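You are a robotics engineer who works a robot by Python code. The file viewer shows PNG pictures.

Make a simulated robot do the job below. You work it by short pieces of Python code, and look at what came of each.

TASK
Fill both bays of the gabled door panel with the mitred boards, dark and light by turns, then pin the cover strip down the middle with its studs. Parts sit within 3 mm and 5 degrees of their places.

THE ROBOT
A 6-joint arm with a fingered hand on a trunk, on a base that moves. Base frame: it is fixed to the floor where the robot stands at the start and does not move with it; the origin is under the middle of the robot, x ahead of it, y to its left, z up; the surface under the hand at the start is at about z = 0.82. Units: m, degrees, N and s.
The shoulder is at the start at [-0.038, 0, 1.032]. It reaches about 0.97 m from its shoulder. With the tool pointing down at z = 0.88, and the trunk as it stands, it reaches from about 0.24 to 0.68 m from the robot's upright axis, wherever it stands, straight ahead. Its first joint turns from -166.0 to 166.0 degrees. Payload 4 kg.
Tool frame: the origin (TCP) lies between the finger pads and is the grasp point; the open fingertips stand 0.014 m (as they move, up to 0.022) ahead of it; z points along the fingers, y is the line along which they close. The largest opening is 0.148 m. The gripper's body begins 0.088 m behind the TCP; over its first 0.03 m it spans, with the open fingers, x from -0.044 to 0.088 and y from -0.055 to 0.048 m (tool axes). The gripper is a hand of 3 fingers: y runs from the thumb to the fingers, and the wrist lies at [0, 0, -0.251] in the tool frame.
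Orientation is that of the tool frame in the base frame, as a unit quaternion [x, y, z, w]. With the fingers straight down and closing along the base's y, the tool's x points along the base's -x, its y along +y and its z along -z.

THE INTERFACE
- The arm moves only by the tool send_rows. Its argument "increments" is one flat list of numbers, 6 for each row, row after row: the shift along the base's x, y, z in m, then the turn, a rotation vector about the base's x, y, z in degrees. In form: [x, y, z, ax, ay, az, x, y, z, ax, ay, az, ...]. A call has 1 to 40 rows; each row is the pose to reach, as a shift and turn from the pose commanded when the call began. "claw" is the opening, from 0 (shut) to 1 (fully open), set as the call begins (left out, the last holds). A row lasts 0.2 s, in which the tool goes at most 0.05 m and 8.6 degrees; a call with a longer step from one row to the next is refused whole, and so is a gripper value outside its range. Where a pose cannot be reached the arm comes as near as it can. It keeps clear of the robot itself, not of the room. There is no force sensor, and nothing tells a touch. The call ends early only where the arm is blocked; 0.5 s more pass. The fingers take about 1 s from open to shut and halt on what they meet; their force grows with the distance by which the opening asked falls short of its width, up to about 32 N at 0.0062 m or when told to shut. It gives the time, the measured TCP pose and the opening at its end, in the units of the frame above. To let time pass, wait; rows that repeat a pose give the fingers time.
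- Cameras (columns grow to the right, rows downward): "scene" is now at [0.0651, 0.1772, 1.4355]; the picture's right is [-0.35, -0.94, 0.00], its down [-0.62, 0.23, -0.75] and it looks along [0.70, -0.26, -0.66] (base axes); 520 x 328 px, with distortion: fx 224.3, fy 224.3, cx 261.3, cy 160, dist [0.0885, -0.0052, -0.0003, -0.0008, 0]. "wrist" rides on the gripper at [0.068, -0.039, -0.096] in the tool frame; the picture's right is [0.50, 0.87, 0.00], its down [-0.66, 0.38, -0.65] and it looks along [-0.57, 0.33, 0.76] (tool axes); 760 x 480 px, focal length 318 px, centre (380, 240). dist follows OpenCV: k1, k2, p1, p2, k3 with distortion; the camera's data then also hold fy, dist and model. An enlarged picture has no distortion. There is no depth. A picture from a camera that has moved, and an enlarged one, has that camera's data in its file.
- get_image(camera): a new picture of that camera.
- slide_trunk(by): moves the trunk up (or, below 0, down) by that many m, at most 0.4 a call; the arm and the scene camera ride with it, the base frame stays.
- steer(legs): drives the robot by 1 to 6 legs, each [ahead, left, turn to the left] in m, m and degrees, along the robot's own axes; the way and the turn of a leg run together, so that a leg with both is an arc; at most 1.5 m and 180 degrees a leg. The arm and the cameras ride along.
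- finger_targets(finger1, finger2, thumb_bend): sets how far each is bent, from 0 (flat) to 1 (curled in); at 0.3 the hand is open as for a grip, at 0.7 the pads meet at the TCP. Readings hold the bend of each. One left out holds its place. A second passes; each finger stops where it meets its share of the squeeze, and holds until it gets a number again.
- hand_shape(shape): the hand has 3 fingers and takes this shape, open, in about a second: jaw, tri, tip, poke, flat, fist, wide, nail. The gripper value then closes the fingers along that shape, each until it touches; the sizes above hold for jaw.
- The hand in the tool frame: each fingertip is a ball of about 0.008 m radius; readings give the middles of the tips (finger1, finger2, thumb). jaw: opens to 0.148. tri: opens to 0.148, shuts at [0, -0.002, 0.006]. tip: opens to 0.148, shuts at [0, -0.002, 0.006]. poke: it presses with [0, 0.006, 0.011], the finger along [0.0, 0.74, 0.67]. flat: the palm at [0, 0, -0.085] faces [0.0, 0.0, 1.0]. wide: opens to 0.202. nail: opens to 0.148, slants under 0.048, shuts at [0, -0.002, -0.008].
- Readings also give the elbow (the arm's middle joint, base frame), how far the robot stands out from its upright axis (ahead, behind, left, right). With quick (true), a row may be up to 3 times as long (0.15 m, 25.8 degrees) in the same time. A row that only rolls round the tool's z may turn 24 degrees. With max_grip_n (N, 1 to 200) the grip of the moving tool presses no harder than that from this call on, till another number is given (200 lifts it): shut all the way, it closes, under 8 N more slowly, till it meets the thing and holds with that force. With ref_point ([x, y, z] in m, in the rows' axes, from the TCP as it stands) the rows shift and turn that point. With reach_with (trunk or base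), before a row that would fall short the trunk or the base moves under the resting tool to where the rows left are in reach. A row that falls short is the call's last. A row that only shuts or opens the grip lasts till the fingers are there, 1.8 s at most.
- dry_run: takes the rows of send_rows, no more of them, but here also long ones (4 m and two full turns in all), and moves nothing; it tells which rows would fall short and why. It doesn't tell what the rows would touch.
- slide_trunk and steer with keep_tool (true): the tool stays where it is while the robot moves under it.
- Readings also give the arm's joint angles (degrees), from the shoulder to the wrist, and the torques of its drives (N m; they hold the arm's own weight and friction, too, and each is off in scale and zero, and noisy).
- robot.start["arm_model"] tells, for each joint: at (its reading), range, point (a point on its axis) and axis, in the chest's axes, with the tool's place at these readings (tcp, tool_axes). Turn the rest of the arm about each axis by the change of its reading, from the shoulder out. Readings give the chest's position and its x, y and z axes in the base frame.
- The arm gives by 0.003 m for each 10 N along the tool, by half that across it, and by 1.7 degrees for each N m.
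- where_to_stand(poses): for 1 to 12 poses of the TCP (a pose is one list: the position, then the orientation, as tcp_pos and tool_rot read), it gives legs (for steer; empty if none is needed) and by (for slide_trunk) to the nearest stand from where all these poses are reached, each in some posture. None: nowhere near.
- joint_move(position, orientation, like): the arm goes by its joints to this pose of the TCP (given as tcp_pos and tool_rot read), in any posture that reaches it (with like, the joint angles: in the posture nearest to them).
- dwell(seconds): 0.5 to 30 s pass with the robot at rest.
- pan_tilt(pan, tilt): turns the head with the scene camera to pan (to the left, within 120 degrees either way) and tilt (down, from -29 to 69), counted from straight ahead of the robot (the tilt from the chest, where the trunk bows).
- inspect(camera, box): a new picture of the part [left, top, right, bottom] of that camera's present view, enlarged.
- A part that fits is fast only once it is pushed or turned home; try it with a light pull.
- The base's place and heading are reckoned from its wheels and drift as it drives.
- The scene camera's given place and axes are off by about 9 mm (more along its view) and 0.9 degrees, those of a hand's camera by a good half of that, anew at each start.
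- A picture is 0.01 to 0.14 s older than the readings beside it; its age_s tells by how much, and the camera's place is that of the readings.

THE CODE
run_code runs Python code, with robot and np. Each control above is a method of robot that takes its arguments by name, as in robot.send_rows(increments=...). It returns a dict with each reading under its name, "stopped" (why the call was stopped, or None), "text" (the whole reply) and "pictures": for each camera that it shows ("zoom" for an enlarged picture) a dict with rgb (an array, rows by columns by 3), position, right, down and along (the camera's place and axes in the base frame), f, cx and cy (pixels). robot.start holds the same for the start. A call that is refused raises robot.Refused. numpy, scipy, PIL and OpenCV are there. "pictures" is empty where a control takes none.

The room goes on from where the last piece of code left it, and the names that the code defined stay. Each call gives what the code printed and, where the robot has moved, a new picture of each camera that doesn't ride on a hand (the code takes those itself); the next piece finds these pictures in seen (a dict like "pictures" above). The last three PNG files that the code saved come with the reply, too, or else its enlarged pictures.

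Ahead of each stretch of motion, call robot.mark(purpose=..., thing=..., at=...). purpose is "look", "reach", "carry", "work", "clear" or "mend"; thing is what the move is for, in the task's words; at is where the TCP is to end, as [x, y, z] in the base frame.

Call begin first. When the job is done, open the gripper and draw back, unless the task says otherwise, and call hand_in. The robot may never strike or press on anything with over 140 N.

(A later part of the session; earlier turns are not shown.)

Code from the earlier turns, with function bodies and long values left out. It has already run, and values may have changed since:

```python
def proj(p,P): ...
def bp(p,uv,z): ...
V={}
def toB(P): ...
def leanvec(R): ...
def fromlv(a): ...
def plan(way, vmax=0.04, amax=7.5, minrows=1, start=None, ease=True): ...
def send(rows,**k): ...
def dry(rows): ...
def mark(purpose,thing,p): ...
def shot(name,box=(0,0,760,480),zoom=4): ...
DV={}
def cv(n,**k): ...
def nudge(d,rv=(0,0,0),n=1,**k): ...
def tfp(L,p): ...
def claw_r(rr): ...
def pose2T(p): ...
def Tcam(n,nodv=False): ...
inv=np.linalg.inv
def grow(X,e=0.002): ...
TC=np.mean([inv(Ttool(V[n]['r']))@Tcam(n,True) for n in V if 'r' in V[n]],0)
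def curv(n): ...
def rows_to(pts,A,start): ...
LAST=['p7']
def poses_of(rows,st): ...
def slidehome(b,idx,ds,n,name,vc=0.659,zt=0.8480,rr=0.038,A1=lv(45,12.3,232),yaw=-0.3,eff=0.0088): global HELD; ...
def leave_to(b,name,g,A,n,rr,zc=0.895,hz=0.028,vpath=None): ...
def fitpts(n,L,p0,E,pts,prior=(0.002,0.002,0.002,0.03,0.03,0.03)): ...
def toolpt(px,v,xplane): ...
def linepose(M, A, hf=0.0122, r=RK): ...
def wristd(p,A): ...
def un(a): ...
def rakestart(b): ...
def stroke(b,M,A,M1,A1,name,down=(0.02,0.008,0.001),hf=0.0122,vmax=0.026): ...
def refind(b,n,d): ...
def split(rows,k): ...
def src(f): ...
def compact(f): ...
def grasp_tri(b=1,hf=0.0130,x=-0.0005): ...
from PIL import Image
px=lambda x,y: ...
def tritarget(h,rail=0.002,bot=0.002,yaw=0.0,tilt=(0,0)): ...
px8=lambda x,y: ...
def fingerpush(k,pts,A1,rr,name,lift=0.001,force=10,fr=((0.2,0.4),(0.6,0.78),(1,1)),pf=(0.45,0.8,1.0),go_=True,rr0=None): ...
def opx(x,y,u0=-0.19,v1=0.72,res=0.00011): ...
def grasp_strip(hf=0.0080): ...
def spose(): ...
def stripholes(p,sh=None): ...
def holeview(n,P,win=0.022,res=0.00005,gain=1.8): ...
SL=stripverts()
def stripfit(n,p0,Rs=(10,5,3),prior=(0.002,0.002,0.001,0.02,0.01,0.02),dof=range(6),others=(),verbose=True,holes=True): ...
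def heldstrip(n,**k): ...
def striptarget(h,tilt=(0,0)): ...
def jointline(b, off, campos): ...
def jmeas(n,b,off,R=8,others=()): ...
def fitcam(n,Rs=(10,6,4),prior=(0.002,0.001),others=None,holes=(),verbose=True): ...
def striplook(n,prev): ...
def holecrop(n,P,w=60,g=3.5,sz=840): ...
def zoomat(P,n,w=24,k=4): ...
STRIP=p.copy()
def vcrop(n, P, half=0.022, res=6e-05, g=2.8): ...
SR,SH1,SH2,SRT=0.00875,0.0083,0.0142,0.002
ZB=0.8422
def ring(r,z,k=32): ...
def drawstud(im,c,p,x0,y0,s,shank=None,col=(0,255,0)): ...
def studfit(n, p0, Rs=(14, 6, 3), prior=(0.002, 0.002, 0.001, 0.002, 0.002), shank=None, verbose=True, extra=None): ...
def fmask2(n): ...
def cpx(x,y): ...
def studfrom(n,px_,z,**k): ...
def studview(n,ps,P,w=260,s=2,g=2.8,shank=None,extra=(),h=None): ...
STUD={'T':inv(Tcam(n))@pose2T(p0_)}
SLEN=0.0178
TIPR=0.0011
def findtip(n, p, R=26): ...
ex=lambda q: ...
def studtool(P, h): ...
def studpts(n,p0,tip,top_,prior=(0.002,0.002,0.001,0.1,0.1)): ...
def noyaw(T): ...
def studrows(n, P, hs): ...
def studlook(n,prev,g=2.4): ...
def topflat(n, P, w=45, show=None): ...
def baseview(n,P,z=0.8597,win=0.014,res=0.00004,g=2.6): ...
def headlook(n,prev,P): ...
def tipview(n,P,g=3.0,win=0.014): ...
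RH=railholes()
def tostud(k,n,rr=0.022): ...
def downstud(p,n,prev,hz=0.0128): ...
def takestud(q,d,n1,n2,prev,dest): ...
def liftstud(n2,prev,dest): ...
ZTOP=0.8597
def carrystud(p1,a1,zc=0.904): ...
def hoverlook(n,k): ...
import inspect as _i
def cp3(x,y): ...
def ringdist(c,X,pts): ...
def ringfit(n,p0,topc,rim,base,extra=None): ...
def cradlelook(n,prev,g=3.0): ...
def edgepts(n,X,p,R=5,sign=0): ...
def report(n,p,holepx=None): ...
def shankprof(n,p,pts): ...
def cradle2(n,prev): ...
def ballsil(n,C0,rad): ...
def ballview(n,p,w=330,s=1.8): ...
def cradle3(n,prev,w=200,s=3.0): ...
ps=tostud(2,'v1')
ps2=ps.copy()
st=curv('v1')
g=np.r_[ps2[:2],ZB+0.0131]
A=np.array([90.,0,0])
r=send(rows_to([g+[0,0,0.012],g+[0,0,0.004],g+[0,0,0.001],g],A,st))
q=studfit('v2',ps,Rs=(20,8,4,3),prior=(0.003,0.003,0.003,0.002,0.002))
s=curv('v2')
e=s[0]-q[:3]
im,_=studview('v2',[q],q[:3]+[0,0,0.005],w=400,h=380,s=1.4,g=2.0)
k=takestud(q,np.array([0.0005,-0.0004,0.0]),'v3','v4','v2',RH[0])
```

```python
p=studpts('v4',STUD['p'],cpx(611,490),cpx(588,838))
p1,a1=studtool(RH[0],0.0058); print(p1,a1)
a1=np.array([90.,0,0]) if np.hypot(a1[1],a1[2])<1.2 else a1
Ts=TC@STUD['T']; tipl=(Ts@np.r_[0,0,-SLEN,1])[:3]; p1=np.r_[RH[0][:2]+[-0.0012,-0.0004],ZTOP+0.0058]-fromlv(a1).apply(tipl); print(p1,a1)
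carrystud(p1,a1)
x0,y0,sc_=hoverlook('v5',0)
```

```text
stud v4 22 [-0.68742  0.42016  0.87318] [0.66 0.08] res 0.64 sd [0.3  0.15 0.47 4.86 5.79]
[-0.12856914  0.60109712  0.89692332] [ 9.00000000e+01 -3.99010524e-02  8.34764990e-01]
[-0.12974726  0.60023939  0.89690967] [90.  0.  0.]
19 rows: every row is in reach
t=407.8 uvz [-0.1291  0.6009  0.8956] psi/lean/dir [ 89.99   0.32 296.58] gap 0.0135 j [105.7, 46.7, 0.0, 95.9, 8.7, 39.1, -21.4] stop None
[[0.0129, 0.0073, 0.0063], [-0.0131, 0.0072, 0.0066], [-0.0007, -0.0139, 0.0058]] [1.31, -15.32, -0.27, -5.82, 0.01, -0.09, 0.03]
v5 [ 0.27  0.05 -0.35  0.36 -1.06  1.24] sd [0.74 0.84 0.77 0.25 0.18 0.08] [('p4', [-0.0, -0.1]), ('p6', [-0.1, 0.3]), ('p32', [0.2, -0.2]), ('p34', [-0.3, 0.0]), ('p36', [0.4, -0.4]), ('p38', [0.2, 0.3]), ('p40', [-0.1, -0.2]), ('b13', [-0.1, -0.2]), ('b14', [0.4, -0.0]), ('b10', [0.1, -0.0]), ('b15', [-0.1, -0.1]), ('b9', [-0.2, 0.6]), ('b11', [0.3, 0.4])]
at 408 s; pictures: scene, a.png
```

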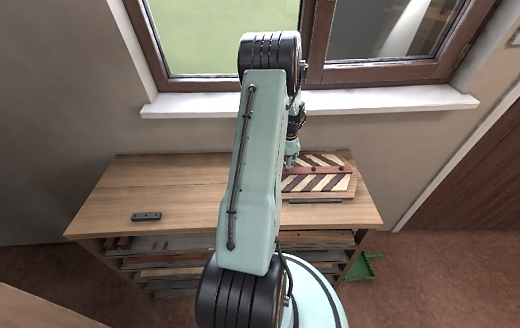

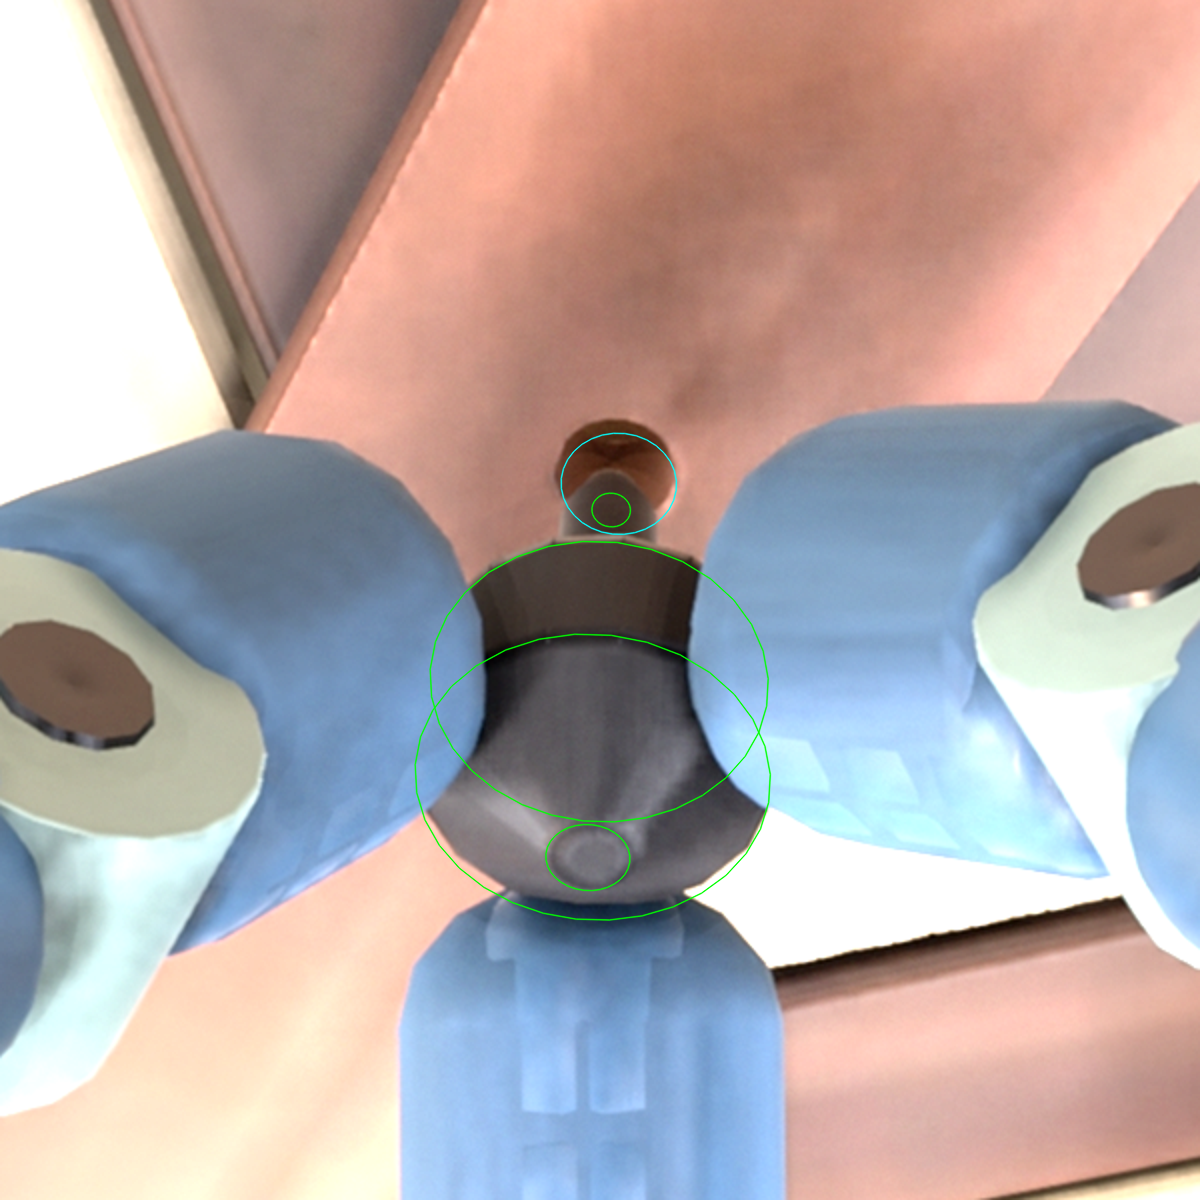

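```python
im,k3=studview('v5',[],STUD['p'][:3]+[0,0,-0.002],w=150,h=150,s=4.0,g=3.2); Image.fromarray(im).save('a.png'); print(k3)
p_a=studpts('v5',STUD['p'],cpx(610,486),cpx(590,858))
HOLE0=bp(cv('v5'),np.array([cpx(615,470)]),ZTOP)[0]
def rep0(p):
    Ts=pose2T(p); tip=(Ts@np.r_[0,0,-SLEN,1])[:3]; print('axis',Ts[:3,2].round(3),'tip-hole',((tip-HOLE0)*1000).round(2),'base-hole',((p[:3]-HOLE0)*1000).round(2)); return tip
rep0(p_a); print('hole-RH',((HOLE0-RH[0])*1000).round(2),'tcp-hole',((curv('v5')[0]-HOLE0)*1000).round(2))
```

```text
(np.int64(1321), np.int64(662), 4.0)
 stud v5 23 [-0.12943  0.6006   0.88157] [-0.71  2.92] res 0.5 sd [0.28 0.15 0.44 4.9  5.84]
axis [0.051 0.012 0.999] tip-hole [-1.05 -0.8   4.1 ] base-hole [-0.14 -0.58 21.87]
hole-RH [-0.73 -0.62  9.68] tcp-hole [-0.16 -1.64 36.42]
at 408 s; pictures: a.png
```

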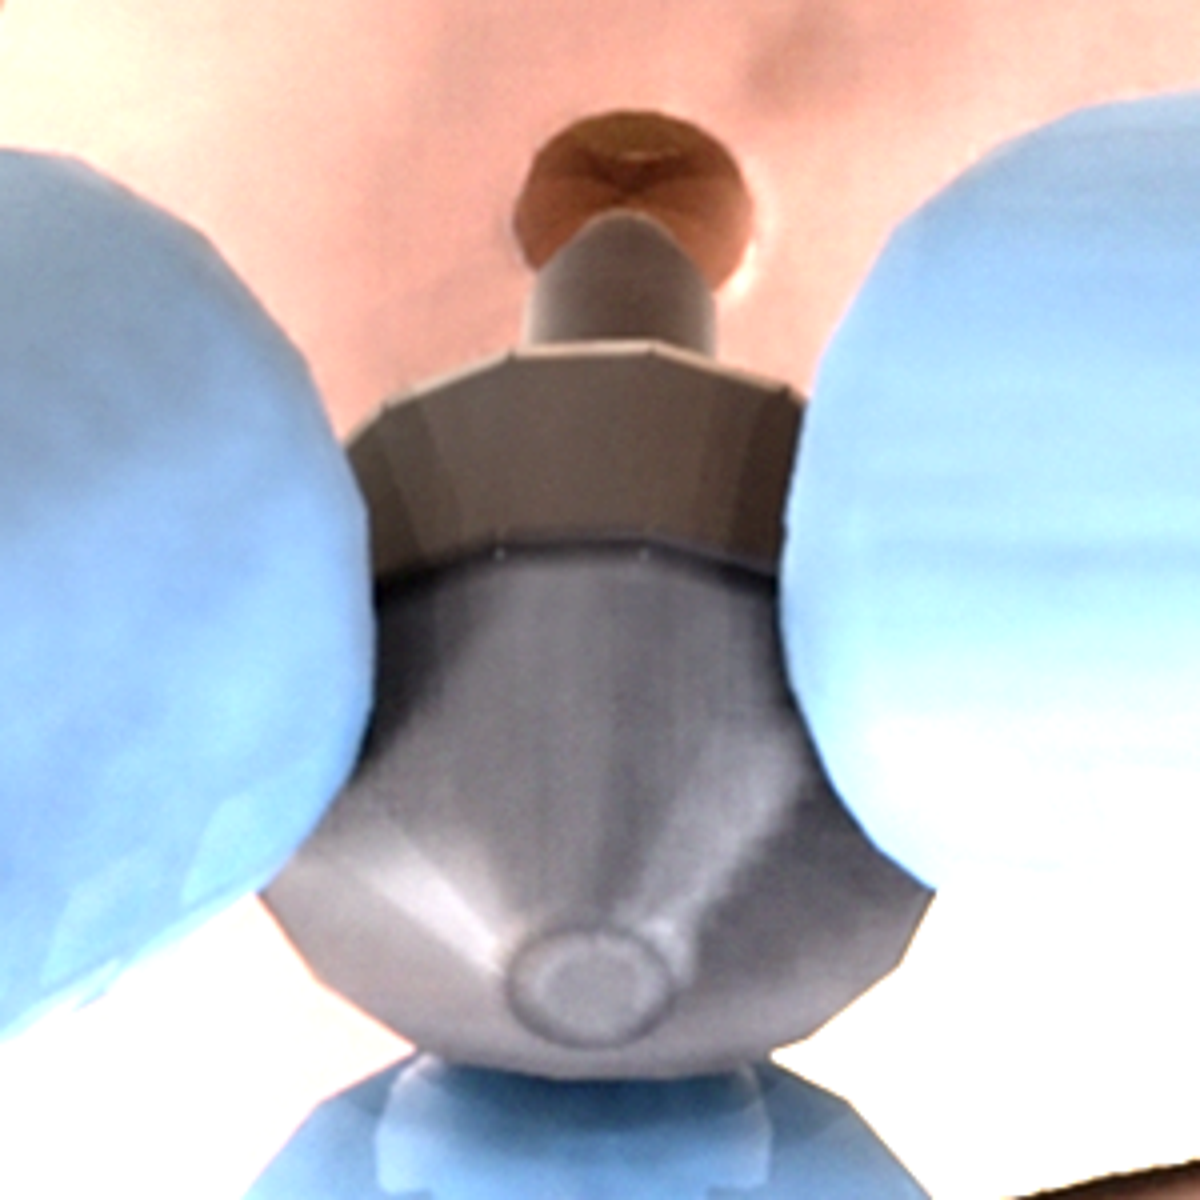

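```python
def c4(x,y): return np.array([k3[0]+(x+0.5)/4-0.5,k3[1]+(y+0.5)/4-0.5])
rim=[c4(*q_) for q_ in [(378,588),(499,540),(646,538),(778,578),(262,897),(322,980),(415,1050),(540,1078),(680,1077),(805,1040),(898,965),(933,897)]]
base=[c4(*q_) for q_ in [(383,402),(513,347),(655,340),(790,386)]]
p_b=ringfit('v5',p_a,c4(590,987),rim,base); rep0(p_b)
print(proj(cv('v5'),tfp(np.array([[0,0,-SLEN],[0,0,-SLEN-0.0007]]),p_b))[0],c4(622,243))
ex=lambda q_:(proj(cv('v5'),tfp(np.array([[0,0,-SLEN-0.0006]]),q_))[0][0]-c4(623,240))
p_c=ringfit('v5',p_a,c4(590,987),rim,base,extra=ex); rep0(p_c)
print(((bp(cv('v5'),np.array([c4(633,215)]),ZTOP)[0]-HOLE0)*1000).round(2))
```

```text
[-0.1299  0.6004  0.882 ] [-0.7  2.2] res [-0.2 -1.5 -0.2 -1.  -0.4 -0.1  0.1  0.1 -1.2  1.1  1.  -0.4 -0.5  0.6
  0.6  0.4 -0.2  0.3] sd [0.24 0.13 0.32 8.78 7.74]
axis [0.039 0.012 0.999] tip-hole [-1.29 -1.02  4.52] base-hole [-0.6  -0.81 22.31]
[[1476.2473453   722.48284434]
 [1476.39943263  719.11054786]] [1476.125  722.375]
[-0.1297  0.6005  0.8818] [-0.5  1.9] res [-0.2 -1.9 -0.1 -0.8 -0.1  0.  -0.   0.2 -1.   1.3  1.2 -0.2 -0.5  0.5
  0.3  0.1 -0.5 -0.1 -0.  -0.6] sd [0.19 0.1  0.29 4.16 4.18]
axis [0.033 0.009 0.999] tip-hole [-1.05 -0.88  4.36] base-hole [-0.45 -0.73 22.14]
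[0.09 0.   0.  ]
at 408 s; pictures: none, as the robot has not moved
```

```python
STUD['p']=p_c; STUD['T']=inv(Tcam('v5'))@pose2T(p_c)
mark('work','stud',np.r_[RH[0][:2],0.876])
r=nudge([0.0014,0.0012,-0.0015],n=2); print(r['fingertips'],r['joint torques'])
def look0(n,prev):
    shot(n); LAST[0]=n; DV[n]=DV[prev].copy(); fitcam(n,Rs=(14,8,4),others=[grow(tfp(SL,STRIP))],verbose=False) if 'verbose' in _i.signature(fitcam).parameters else fitcam(n,Rs=(14,8,4),others=[grow(tfp(SL,STRIP))])
    q=noyaw(Tcam(n)@STUD['T']); rep0(q); print('tcp-hole',((curv(n)[0]-HOLE0)*1000).round(2))
    im,k=studview(n,[q],q[:3]+[0,0,-0.002],w=150,h=150,s=4.0,g=3.2,shank=(TIPR,SLEN+0.0006),extra=[(ring(0.0033,0)+HOLE0,(0,255,255))]); Image.fromarray(im).save('a.png'); return q,k
q,k3=look0('v6','v5')
```

```text
t=408.5 uvz [-0.1281  0.6018  0.8947] psi/lean/dir [ 89.99   0.36 270.01] gap 0.0142 j [105.8, 46.9, 0.0, 95.5, 8.6, 39.1, -21.4] stop None
[[0.0131, 0.0071, 0.0061], [-0.0135, 0.0076, 0.0053], [-0.0007, -0.0139, 0.0058]] [1.49, -14.98, -0.23, -5.92, 0.04, -0.05, 0.01]
axis [0.032 0.009 0.999] tip-hole [-0.1   0.87  3.47] base-hole [ 0.47  1.03 21.26]
tcp-hole [ 0.74  0.13 35.54]
at 409 s; pictures: scene, a.png
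```

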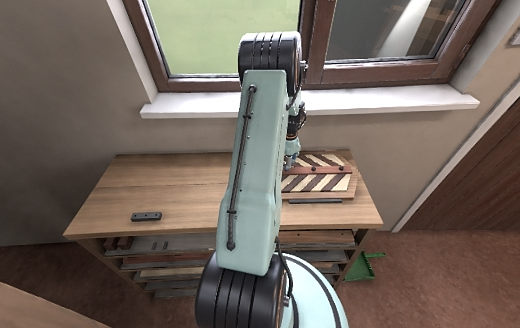

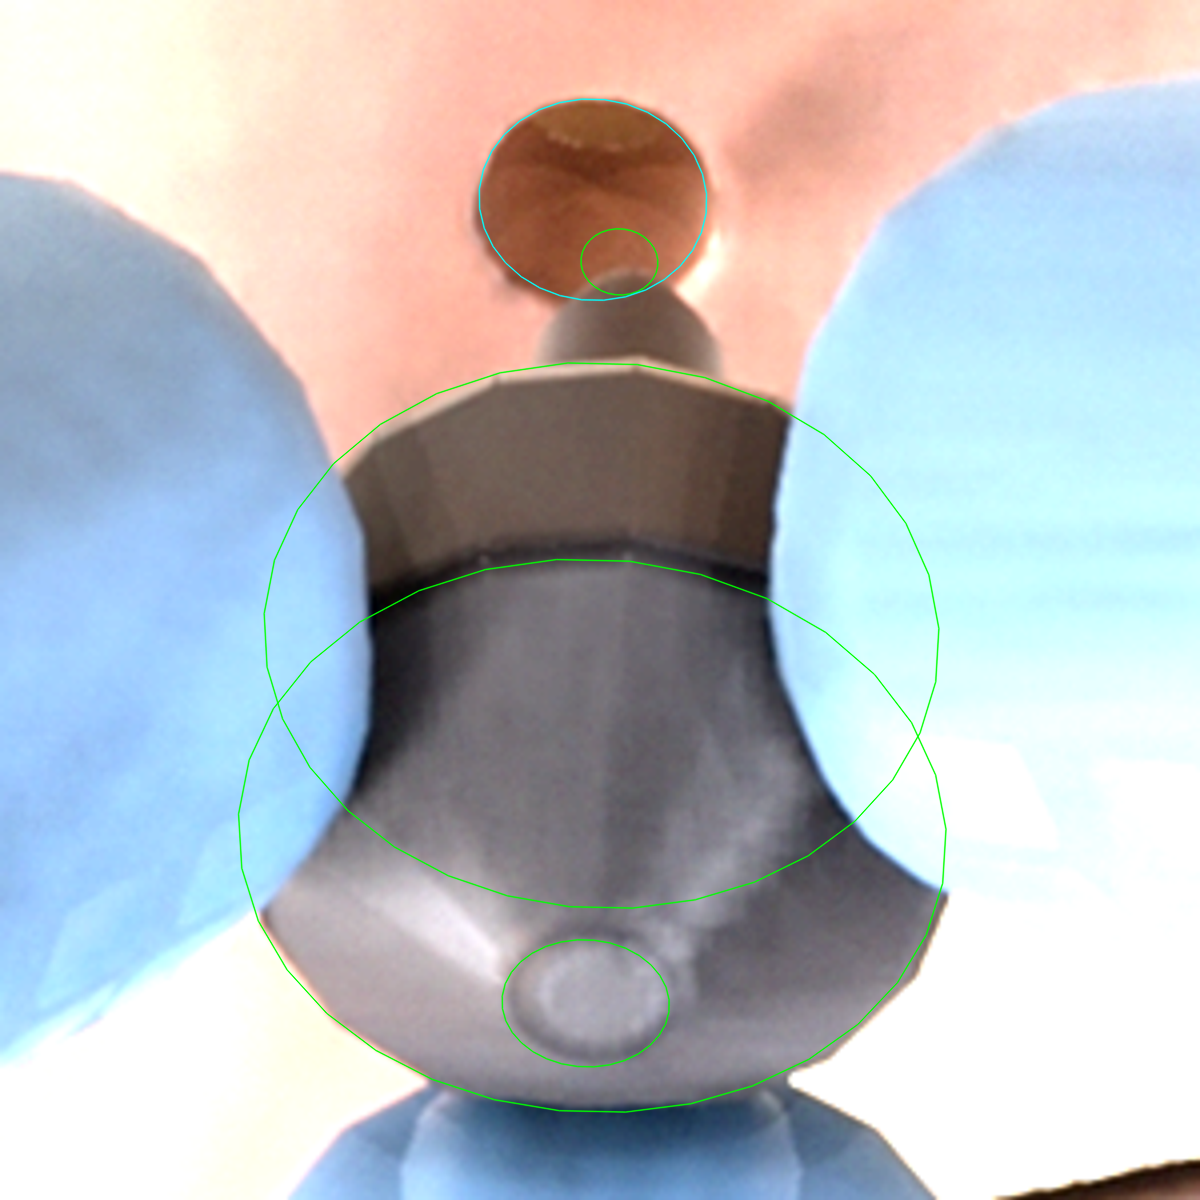

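```python
rim=[c4(*q_) for q_ in [(372,603),(484,552),(631,543),(766,580),(262,915),(322,1003),(425,1078),(560,1108),(690,1103),(830,1058),(917,975),(947,897)]]
base=[c4(*q_) for q_ in [(372,436),(500,373),(642,358),(780,400)]]
def fit4(n,q,topc,rim,base,tipc):
    ex=lambda q_:(proj(cv(n),tfp(np.array([[0,0,-SLEN-0.0006]]),q_))[0][0]-tipc)
    p=ringfit(n,q,topc,rim,base,extra=ex); STUD['p']=p; STUD['T']=inv(Tcam(n))@pose2T(p); rep0(p); return p
p6=fit4('v6',q,c4(597,995),rim,base,c4(633,297))
print('rim centre',(((pose2T(p6)@np.r_[0,0,SH1,1])[:3]-HOLE0)*1000).round(2))
z_=robot.inspect(camera='wrist',box=[320,150,420,250])['pictures']['zoom']; im=np.clip(255*(z_['rgb']/255*3.2)**0.9,0,255).astype(np.uint8); Image.fromarray(im).save('a.png'); print(im.shape)
```

```text
[-0.129   0.6025  0.8812] [ 1.  -0.4] res [-0.9 -1.6 -0.2 -0.7  0.1  0.5 -0.7 -0.3 -0.5  1.7  1.8 -0.6 -0.9  0.5
 -0.2  0.2 -0.6  0.1 -0.2 -1. ] sd [0.18 0.1  0.28 4.15 4.21]
axis [-0.007 -0.018  1.   ] tip-hole [0.45 1.6  3.75] base-hole [ 0.33  1.28 21.54]
rim centre [ 0.27  1.12 29.84]
(480, 760, 3)
at 409 s; pictures: a.png
```

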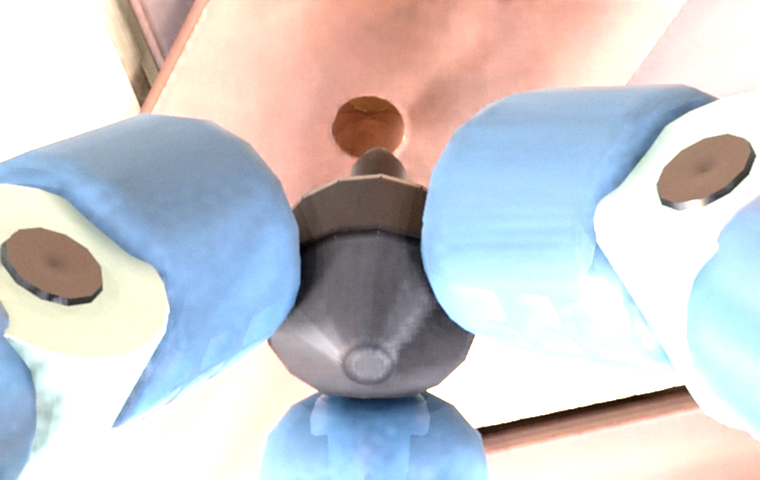

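```python
r=send([np.r_[toB(np.array(d_)/1000),0,0,0] for d_ in [(0,-1.3,-0.6),(0,-1.7,-2.0),(0,-1.7,-4.5),(0,-1.7,-7.0)]]); print(r['fingertips'],r['joint torques'])
q,k3=look0('v7','v6')
```

```text
t=409.6 uvz [-0.1282  0.602   0.8872] psi/lean/dir [ 89.99   0.36 270.01] gap 0.0143 j [105.7, 47.6, 0.0, 95.7, 8.7, 38.2, -21.6] stop None
[[0.0131, 0.0071, 0.0061], [-0.0135, 0.0076, 0.0053], [-0.0007, -0.0139, 0.0058]] [1.23, -14.94, -0.31, -6.27, 0.04, -0.08, 0.0]
axis [-0.007 -0.019  1.   ] tip-hole [ 0.39  0.18 -3.85] base-hole [ 0.26 -0.16 13.95]
tcp-hole [ 0.68 -1.31 27.95]
at 410 s; pictures: scene, a.png
```

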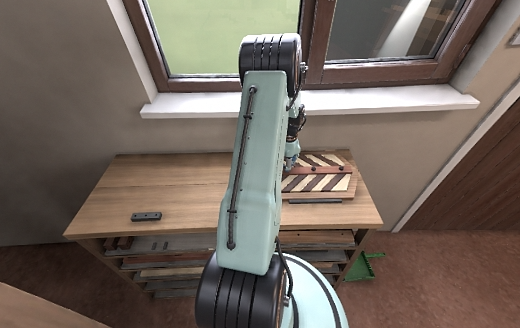

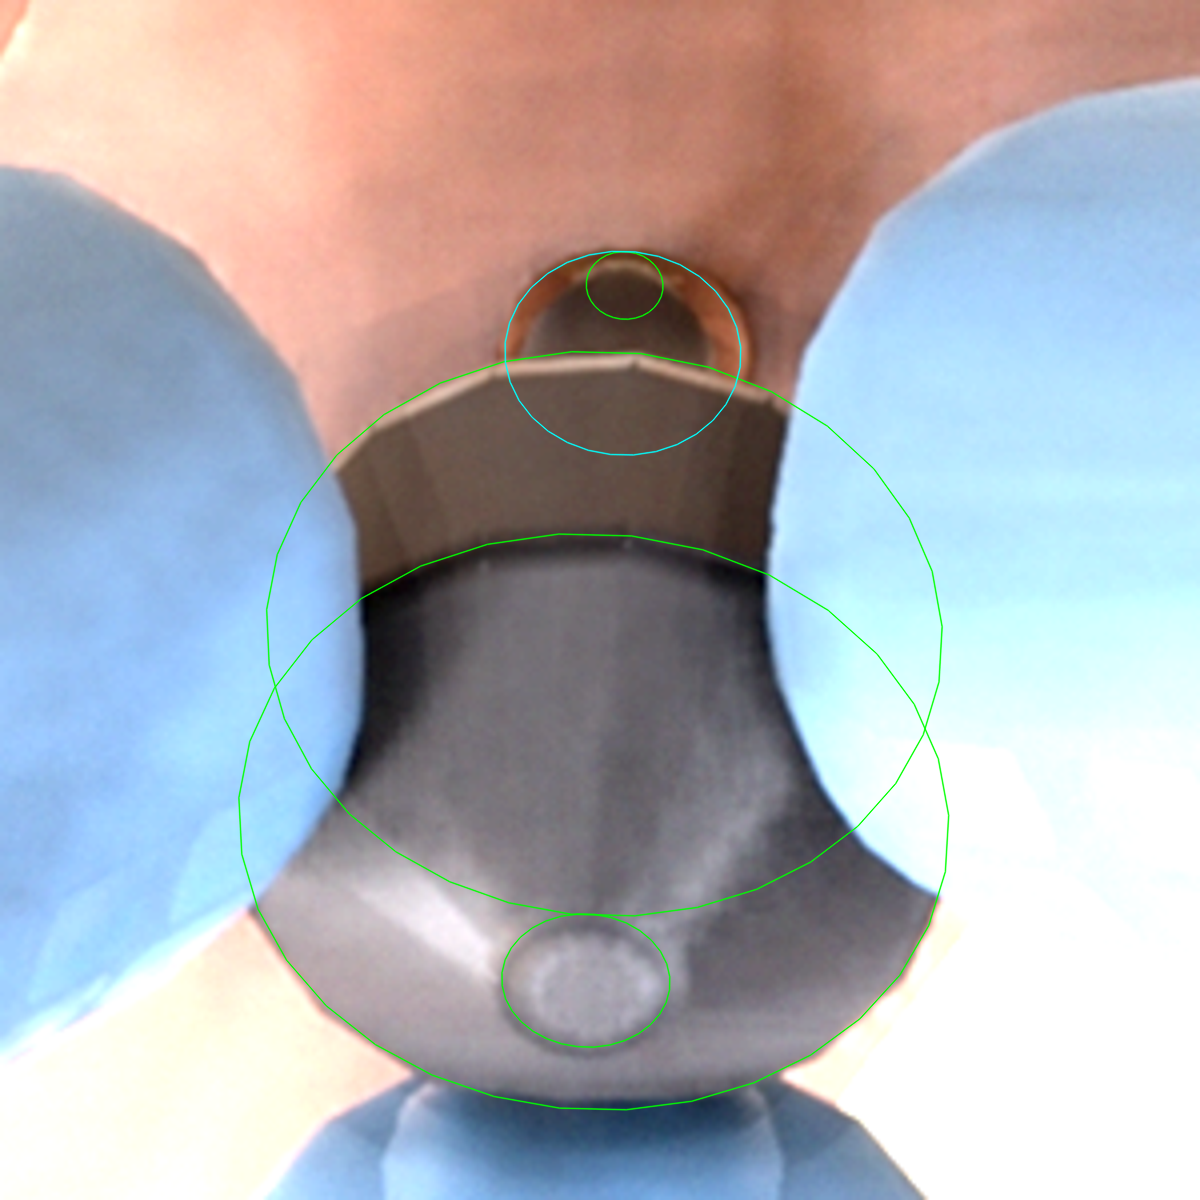

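```python
r=send([np.r_[toB(np.array(d_)/1000),0,0,0] for d_ in [(0.2,0.4,-2.5),(0.3,0.5,-5.5),(0.3,0.5,-8.3),(0.3,0.5,-10.0)]]); print(r['fingertips'],r['joint torques'])
q,k3=look0('v8','v7')
```

```text
t=410.7 uvz [-0.1279  0.6002  0.8775] psi/lean/dir [ 89.99   0.36 270.01] gap 0.0143 j [105.7, 48.6, 0.0, 95.9, 9.0, 37.1, -21.8] stop None
[[0.0131, 0.0071, 0.0061], [-0.0135, 0.0076, 0.0053], [-0.0007, -0.0139, 0.0058]] [1.59, -14.81, -0.36, -5.45, 0.04, 0.02, -0.03]
axis [-0.007 -0.019  1.   ] tip-hole [  0.44  -0.63 -13.47] base-hole [ 0.31 -0.97  4.33]
tcp-hole [ 0.72 -2.13 18.32]
at 411 s; pictures: scene, a.png
```

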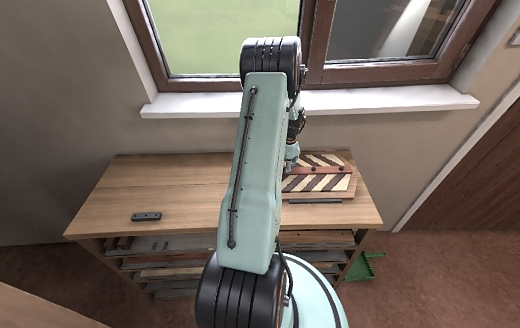

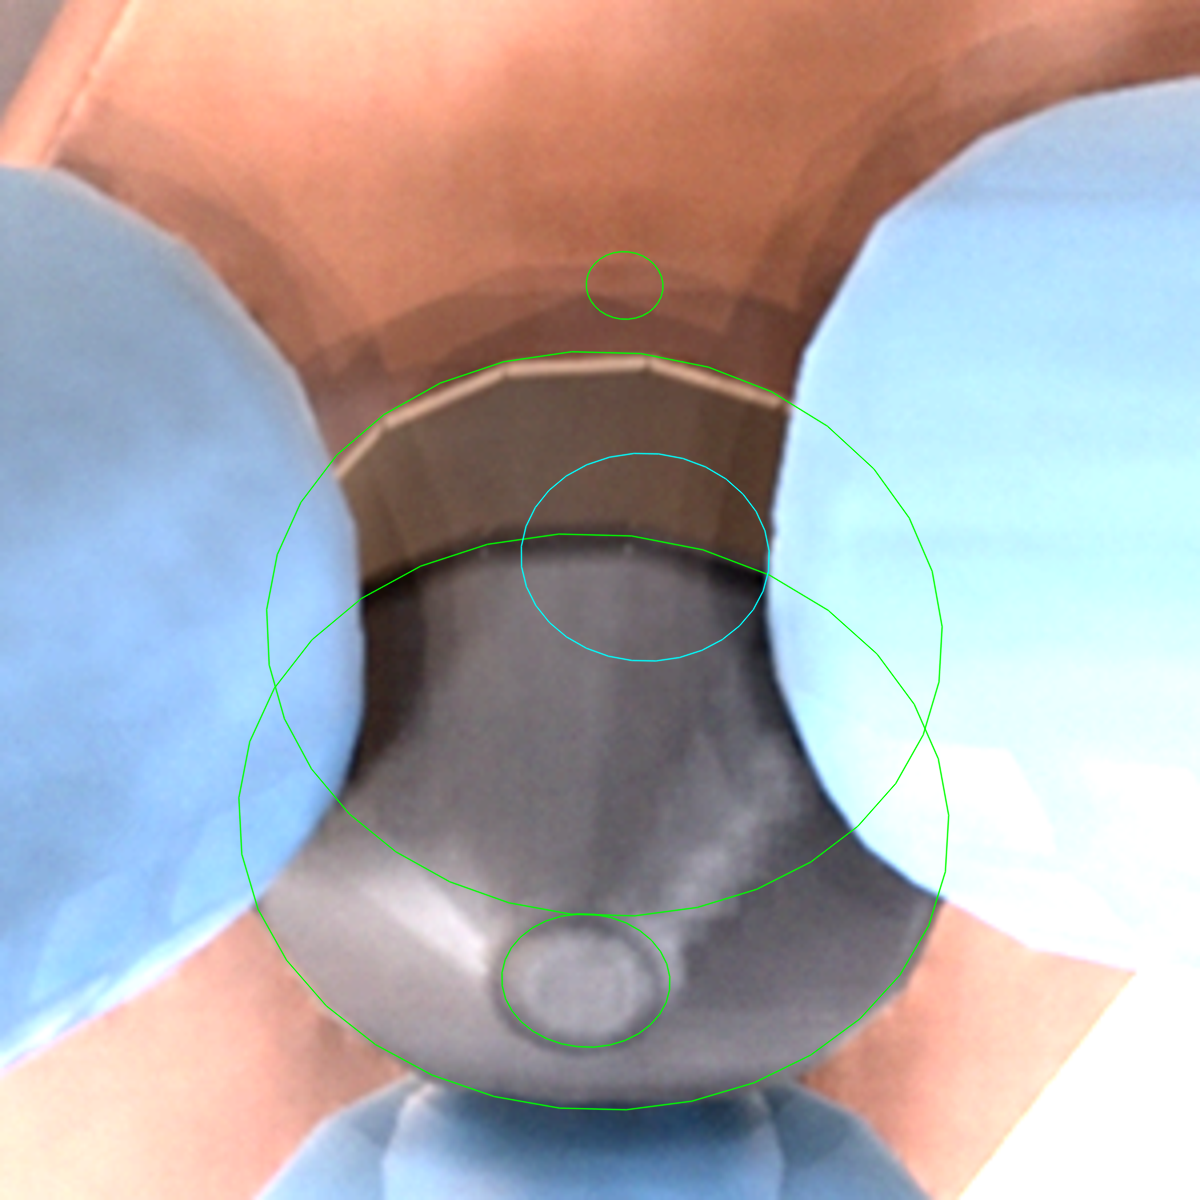

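```python
r=send([np.r_[toB(np.array(d_)/1000),0,0,0] for d_ in [(0.3,1.3,-0.3),(0.4,1.8,-0.8),(0.4,1.8,-1.2)]],claw=0.0,max_grip_n=12); print(r['fingertips'],r['joint torques'])
r=nudge([0,0,-0.0065],n=4); print(r['fingertips'],r['finger_gap'],r['joint torques'])
headlook('v9','v8',RH[0])
im,k2=studview('v9',[np.r_[RH[0][:2],ZTOP+0.0005,0,0,0]],np.r_[RH[0][:2],ZTOP+0.006],w=240,h=240,s=2.5,g=3); Image.fromarray(im).save('a.png'); x0,y0,sc_=k2
Image.fromarray(tipview('v9',RH[0])).save('b.png')
```

```text
t=411.8 uvz [-0.1281  0.6026  0.8774] psi/lean/dir [8.9990e+01 2.6000e-01 2.7814e+02] gap 0.0138 j [105.6, 49.0, 0.0, 95.2, 8.9, 37.4, -21.6] stop None
[[0.0118, 0.0071, 0.0063], [-0.0117, 0.0066, 0.0049], [0.0001, -0.0134, 0.005]] [1.48, -15.43, -0.31, -6.63, 0.1, -0.53, 0.0]
t=413.0 uvz [-0.1276  0.6017  0.8754] psi/lean/dir [ 89.99   0.36 270.01] gap 0.0144 j [105.6, 49.2, 0.0, 95.2, 9.0, 37.0, -21.7] stop None
[[0.0118, 0.0071, 0.0063], [-0.0112, 0.0057, 0.0043], [0.0001, -0.0134, 0.005]] 0.0144 [1.18, -11.18, -0.23, -3.33, 0.08, -0.5, 0.03]
v9 [-0.26  0.14 -0.5  -0.88 -1.02 -0.28] sd [0.71 0.76 0.7  0.22 0.16 0.07] [('p4', [-0.1, -0.1]), ('p6', [-0.1, 0.1]), ('p32', [0.2, -0.2]), ('p34', [0.1, -0.1]), ('p36', [0.4, -0.2]), ('p38', [-0.3, 0.4]), ('p40', [-0.1, -0.4]), ('b13', [-0.1, -0.3]), ('b14', [0.4, -0.1]), ('b10', [-0.1, 0.0]), ('b15', [-0.3, -0.3]), ('b9', [-0.0, 0.6]), ('b11', [0.2, 0.3])]
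tcp [-0.1281  0.6014  0.875 ] [ 9.007e+01 -5.000e-02 -4.400e-01] tips [[-11.3, 6.7, 9.0], [11.7, 5.3, 11.0], [0.4, -13.8, 10.2]]
at 413 s; pictures: scene, a.png, b.png
```

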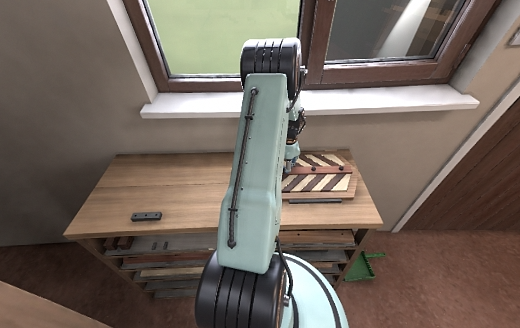

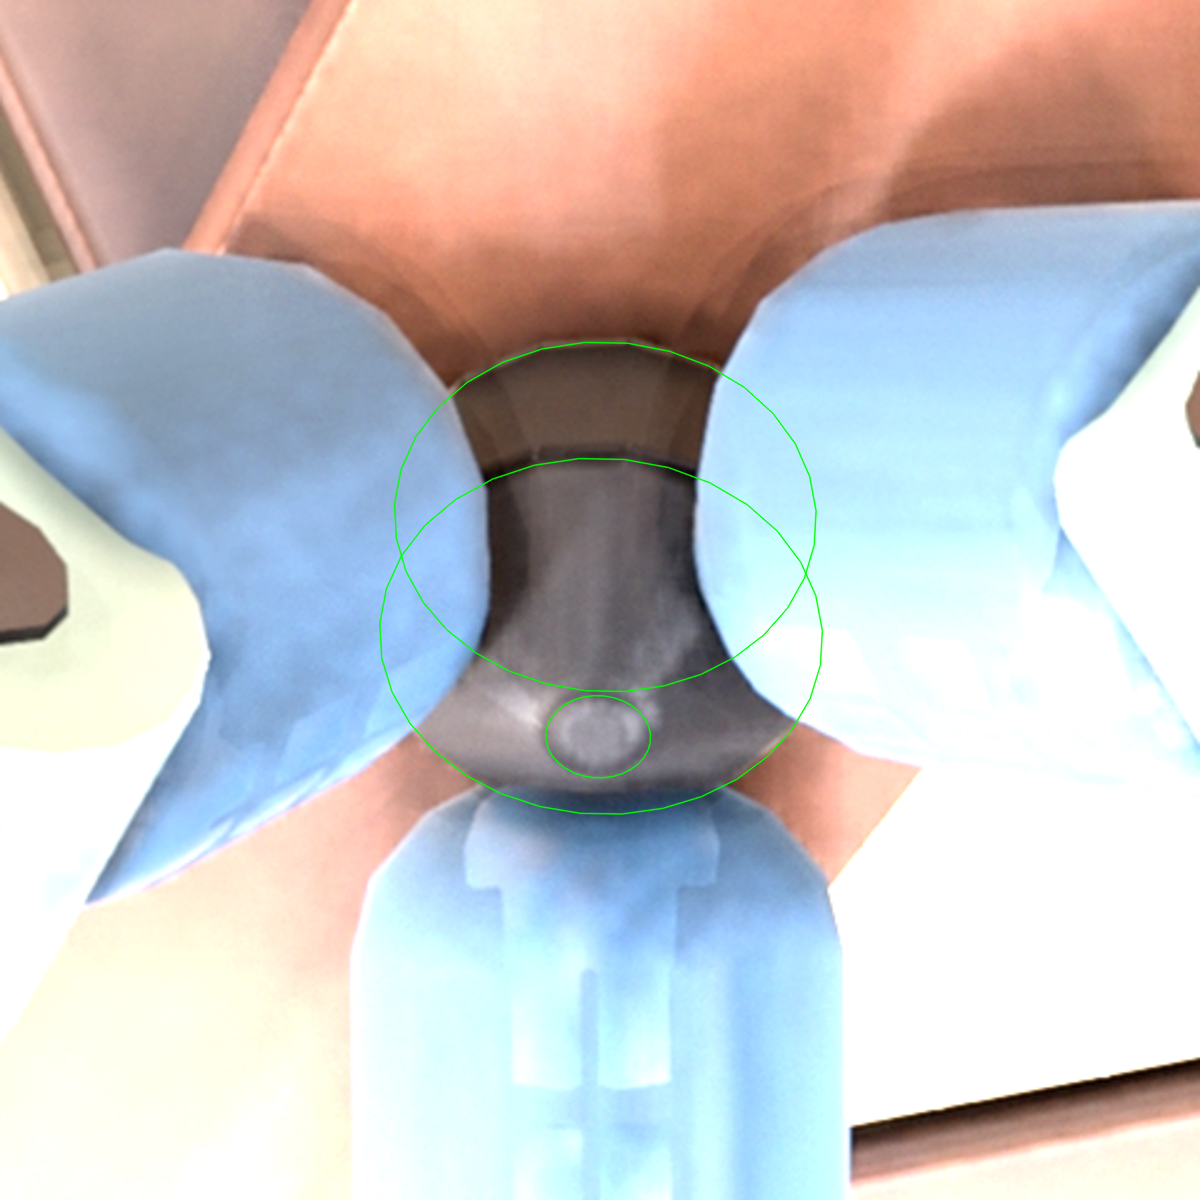

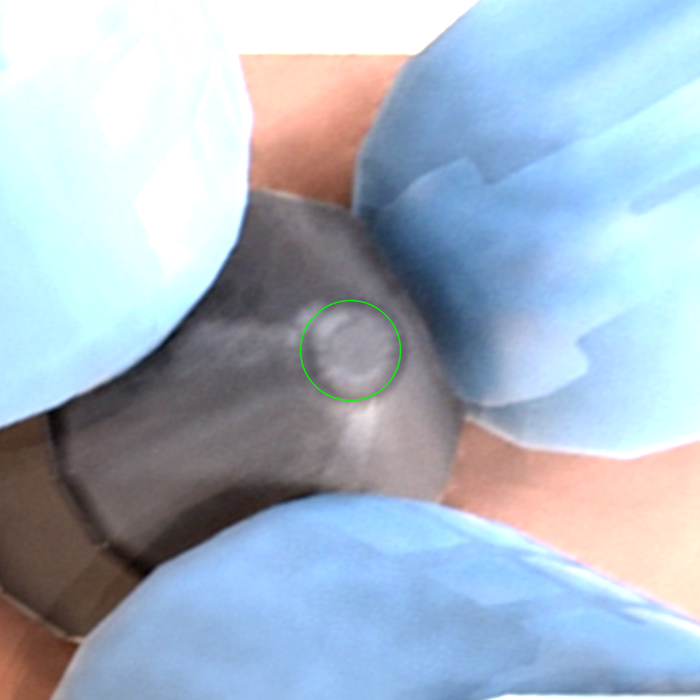

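```python
r=nudge([0,0,-0.003],n=2); print(r['fingertips'],r['finger_gap'],r['joint torques'])
r=send([np.r_[toB([0,0,z]),0,0,0] for z in (0.005,0.0064,0.0064)],claw=claw_r(0.0195)); print(r['fingertips'],r['joint torques'])
r=send([np.zeros(6)]*2,claw=0.0,max_grip_n=3); print(r['fingertips'],r['finger_gap'],r['joint torques'])
headlook('v10','v9',RH[0]); a=tipview('v10',RH[0])
r=nudge([0,0,0.0065],n=4); print(r['fingertips'],r['finger_gap'],r['joint torques'])
headlook('v11','v10',RH[0]); b=tipview('v11',RH[0])
Image.fromarray(np.concatenate([a,b],1)).save('b.png')
im,k2=studview('v11',[np.r_[RH[0][:2],ZTOP+0.0005,0,0,0]],np.r_[RH[0][:2],ZTOP+0.006],w=240,h=240,s=2.0,g=3); Image.fromarray(im).save('a.png')
```

```text
t=413.6 uvz [-0.1277  0.6018  0.8749] psi/lean/dir [ 89.99   0.36 270.01] gap 0.015 j [105.6, 49.4, 0.0, 95.0, 9.0, 37.0, -21.7] stop None
[[0.0125, 0.0067, 0.0048], [-0.0112, 0.0057, 0.0043], [-0.0003, -0.0138, 0.0054]] 0.015 [0.69, -9.3, -0.24, -3.6, 0.1, -0.92, 0.04]
t=414.4 uvz [-0.1275  0.6024  0.8735] psi/lean/dir [ 89.99   0.36 270.01] gap 0.021 j [105.6, 49.4, 0.0, 95.1, 9.0, 37.0, -21.7] stop None
[[0.0155, 0.0079, 0.0054], [-0.0155, 0.0065, 0.0031], [0.0004, -0.0167, 0.0049]] [1.4, -14.72, -0.44, -5.82, 0.09, -0.12, -0.03]
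t=415.3 uvz [-0.1269  0.6029  0.8749] psi/lean/dir [ 89.99   0.36 270.01] gap 0.0161 j [105.6, 49.3, 0.0, 95.2, 9.0, 37.1, -21.7] stop None
[[0.0136, 0.0075, 0.0062], [-0.0125, 0.007, 0.0046], [-0.0006, -0.0145, 0.0058]] 0.0161 [1.64, -15.03, -0.24, -6.48, 0.01, -0.28, -0.01]
v10 [-0.34 -0.26  0.58 -0.06  0.54 -0.05] sd [0.71 0.77 0.71 0.22 0.16 0.07] [('p4', [-0.1, -0.1]), ('p6', [-0.1, 0.3]), ('p32', [0.2, -0.2]), ('p34', [0.0, -0.1]), ('p36', [0.5, -0.4]), ('p38', [-0.3, 0.4]), ('p40', [-0.1, -0.4]), ('b13', [-0.1, -0.3]), ('b14', [0.4, -0.1]), ('b10', [0.0, 0.0]), ('b15', [-0.2, -0.2]), ('b9', [0.0, 0.6]), ('b11', [0.2, 0.3])]
tcp [-0.1282  0.6017  0.8742] [ 9.007e+01  1.000e-02 -3.000e-01] tips [[-13.2, 7.4, 8.4], [12.9, 6.9, 10.0], [1.0, -14.6, 8.7]]
t=416.4 uvz [-0.1282  0.6021  0.8803] psi/lean/dir [ 89.99   0.36 270.01] gap 0.0137 j [105.6, 48.7, 0.0, 95.1, 8.8, 37.7, -21.6] stop None
[[0.0092, 0.0051, 0.004], [-0.0087, 0.0053, 0.0042], [0.0003, -0.0122, 0.0039]] 0.0137 [1.68, -15.22, -0.42, -5.72, 0.04, 0.09, 0.0]
v11 [-0.95 -0.44 -0.05  0.84 -1.52 -0.14] sd [0.75 0.79 0.73 0.24 0.17 0.07] [('p4', [-0.1, -0.1]), ('p6', [0.3, -1.7]), ('p32', [0.1, -0.1]), ('p34', [-0.2, -0.1]), ('p36', [0.4, -0.1]), ('p38', [-0.3, 0.3]), ('p40', [-0.1, -0.3]), ('b13', [-0.2, -0.2]), ('b14', [0.6, -0.0]), ('b10', [-0.1, 0.0]), ('b15', [0.0, -0.3]), ('b9', [-0.1, 0.6]), ('b11', [0.2, 0.4])]
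tcp [-0.1283  0.6023  0.8801] [ 9.005e+01  1.000e-02 -3.100e-01] tips [[-8.9, 5.6, 16.4], [9.0, 5.9, 16.2], [0.0, -11.7, 16.4]]
at 417 s; pictures: scene, b.png, a.png
```

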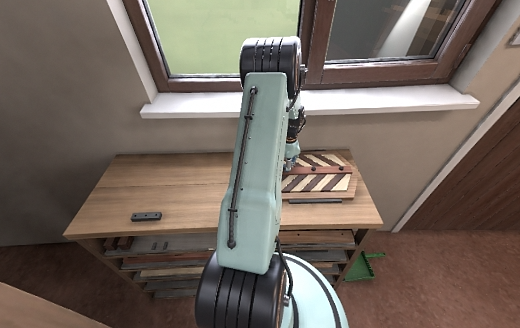

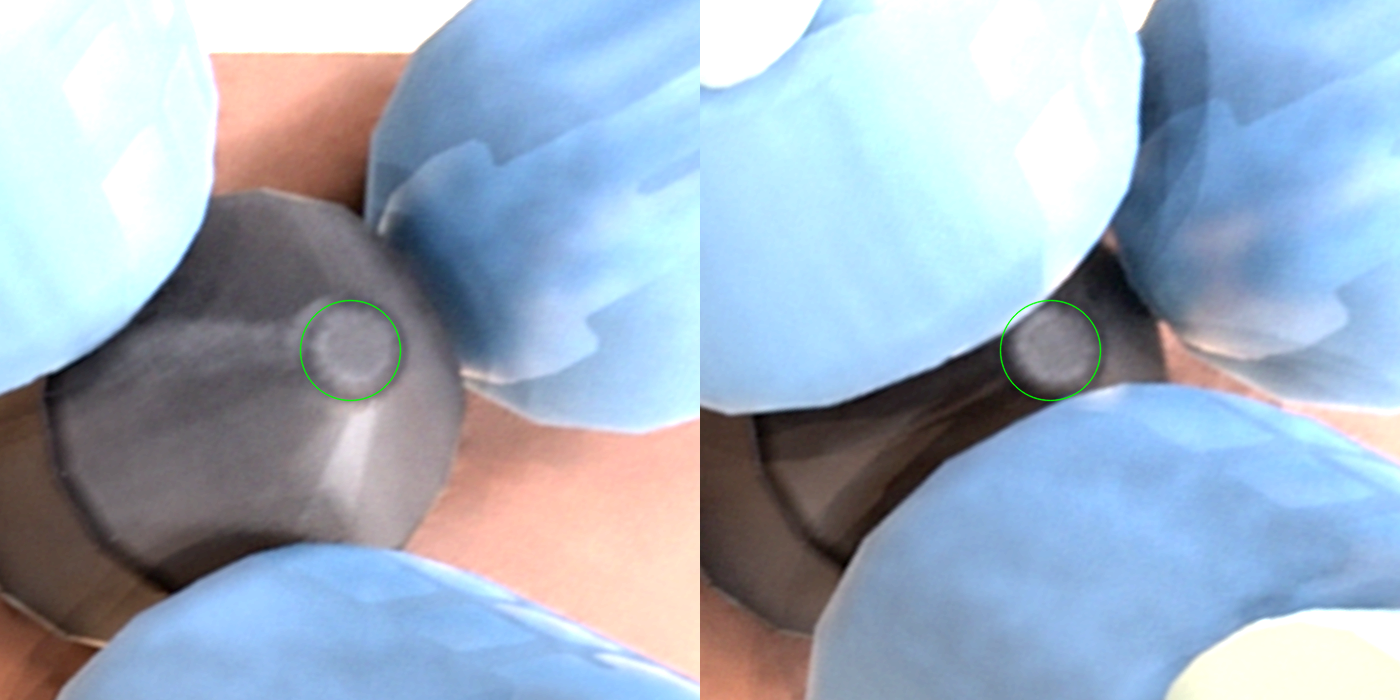

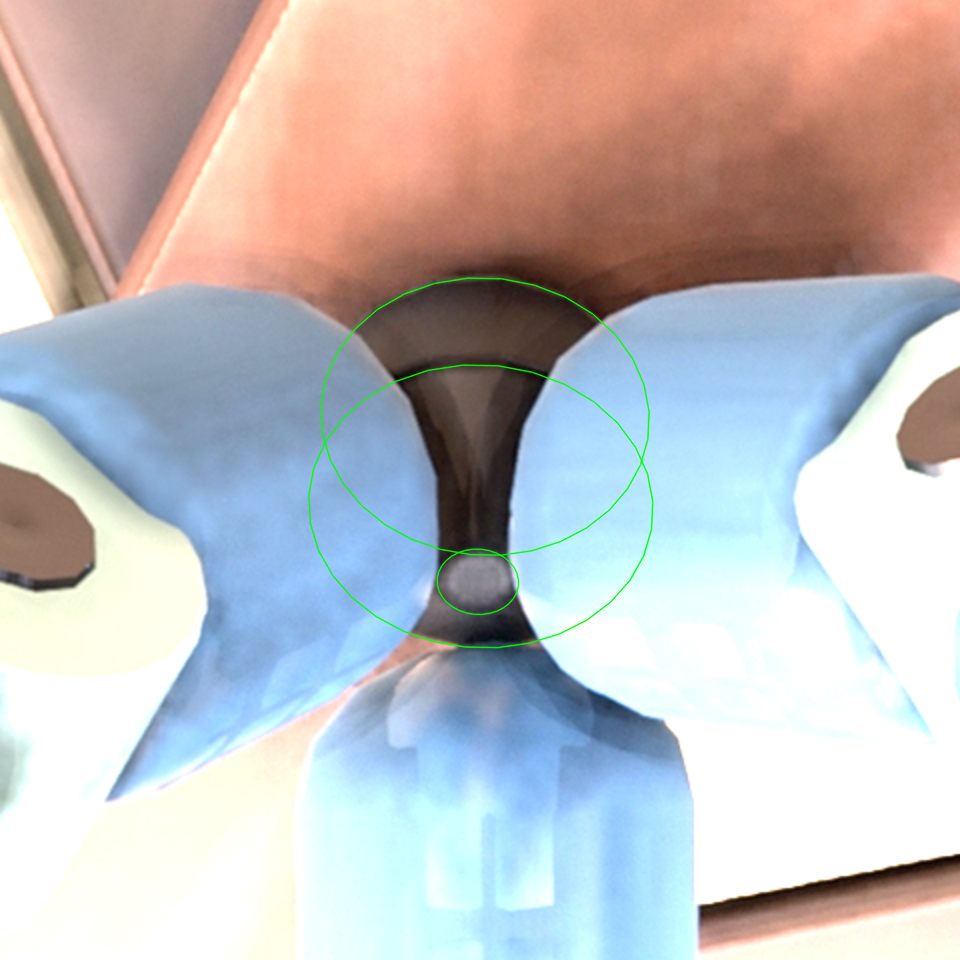

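```python
st=curv('v11'); p0=st[0]; A=np.array([90.,0,0]); P1=np.array([-0.14,0.555,0.985])
way=[(p0+[0,0,0.02],A),(p0+[-0.003,-0.012,0.06],A),(P1,A)]
rows=plan(way,start=st); dr=dry(rows); assert dr['text'].startswith('every'),dr['text']
print([ (x[0].round(3).tolist()) for x in poses_of(rows,st)])
mark('clear','studs',P1)
r=send(rows,claw=claw_r(0.034),max_grip_n=30)
shot('w1'); LAST[0]='w1'; DV['w1']=DV['v11'].copy()
fitcam('w1',Rs=(20,8,4),others=[grow(tfp(SL,STRIP))])
Image.fromarray(V['w1']['rgb']).resize((1520,960),Image.LANCZOS).save('a.png')
```

```text
6 rows: every row is in reach
[[-0.128, 0.602, 0.893], [-0.129, 0.599, 0.92], [-0.132, 0.588, 0.944], [-0.135, 0.574, 0.966], [-0.139, 0.561, 0.98], [-0.14, 0.555, 0.985]]
t=418.3 uvz [-0.1393  0.5559  0.9857] psi/lean/dir [ 89.52   0.16 116.34] gap 0.054 j [106.7, 32.5, 0.0, 104.5, 7.5, 44.9, -20.5] stop None
w1 [ 0.33 -0.3   1.18  0.29 -0.63  0.08] sd [1.2  0.94 0.87 0.33 0.42 0.14] [('p0', [-0.5, -0.6]), ('p4', [-0.2, -0.0]), ('p6', [0.2, -0.9]), ('p32', [0.9, 0.1]), ('p34', [-0.0, 0.4]), ('p36', [0.4, 0.3]), ('p38', [-0.3, 0.6]), ('p40', [0.2, -0.2]), ('b13', [0.2, -0.5]), ('b14', [0.2, -0.3]), ('b10', [-0.0, 0.0]), ('b9', [-0.4, 0.0]), ('b11', [-0.0, 0.1])]
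at 418 s; pictures: scene, a.png
```

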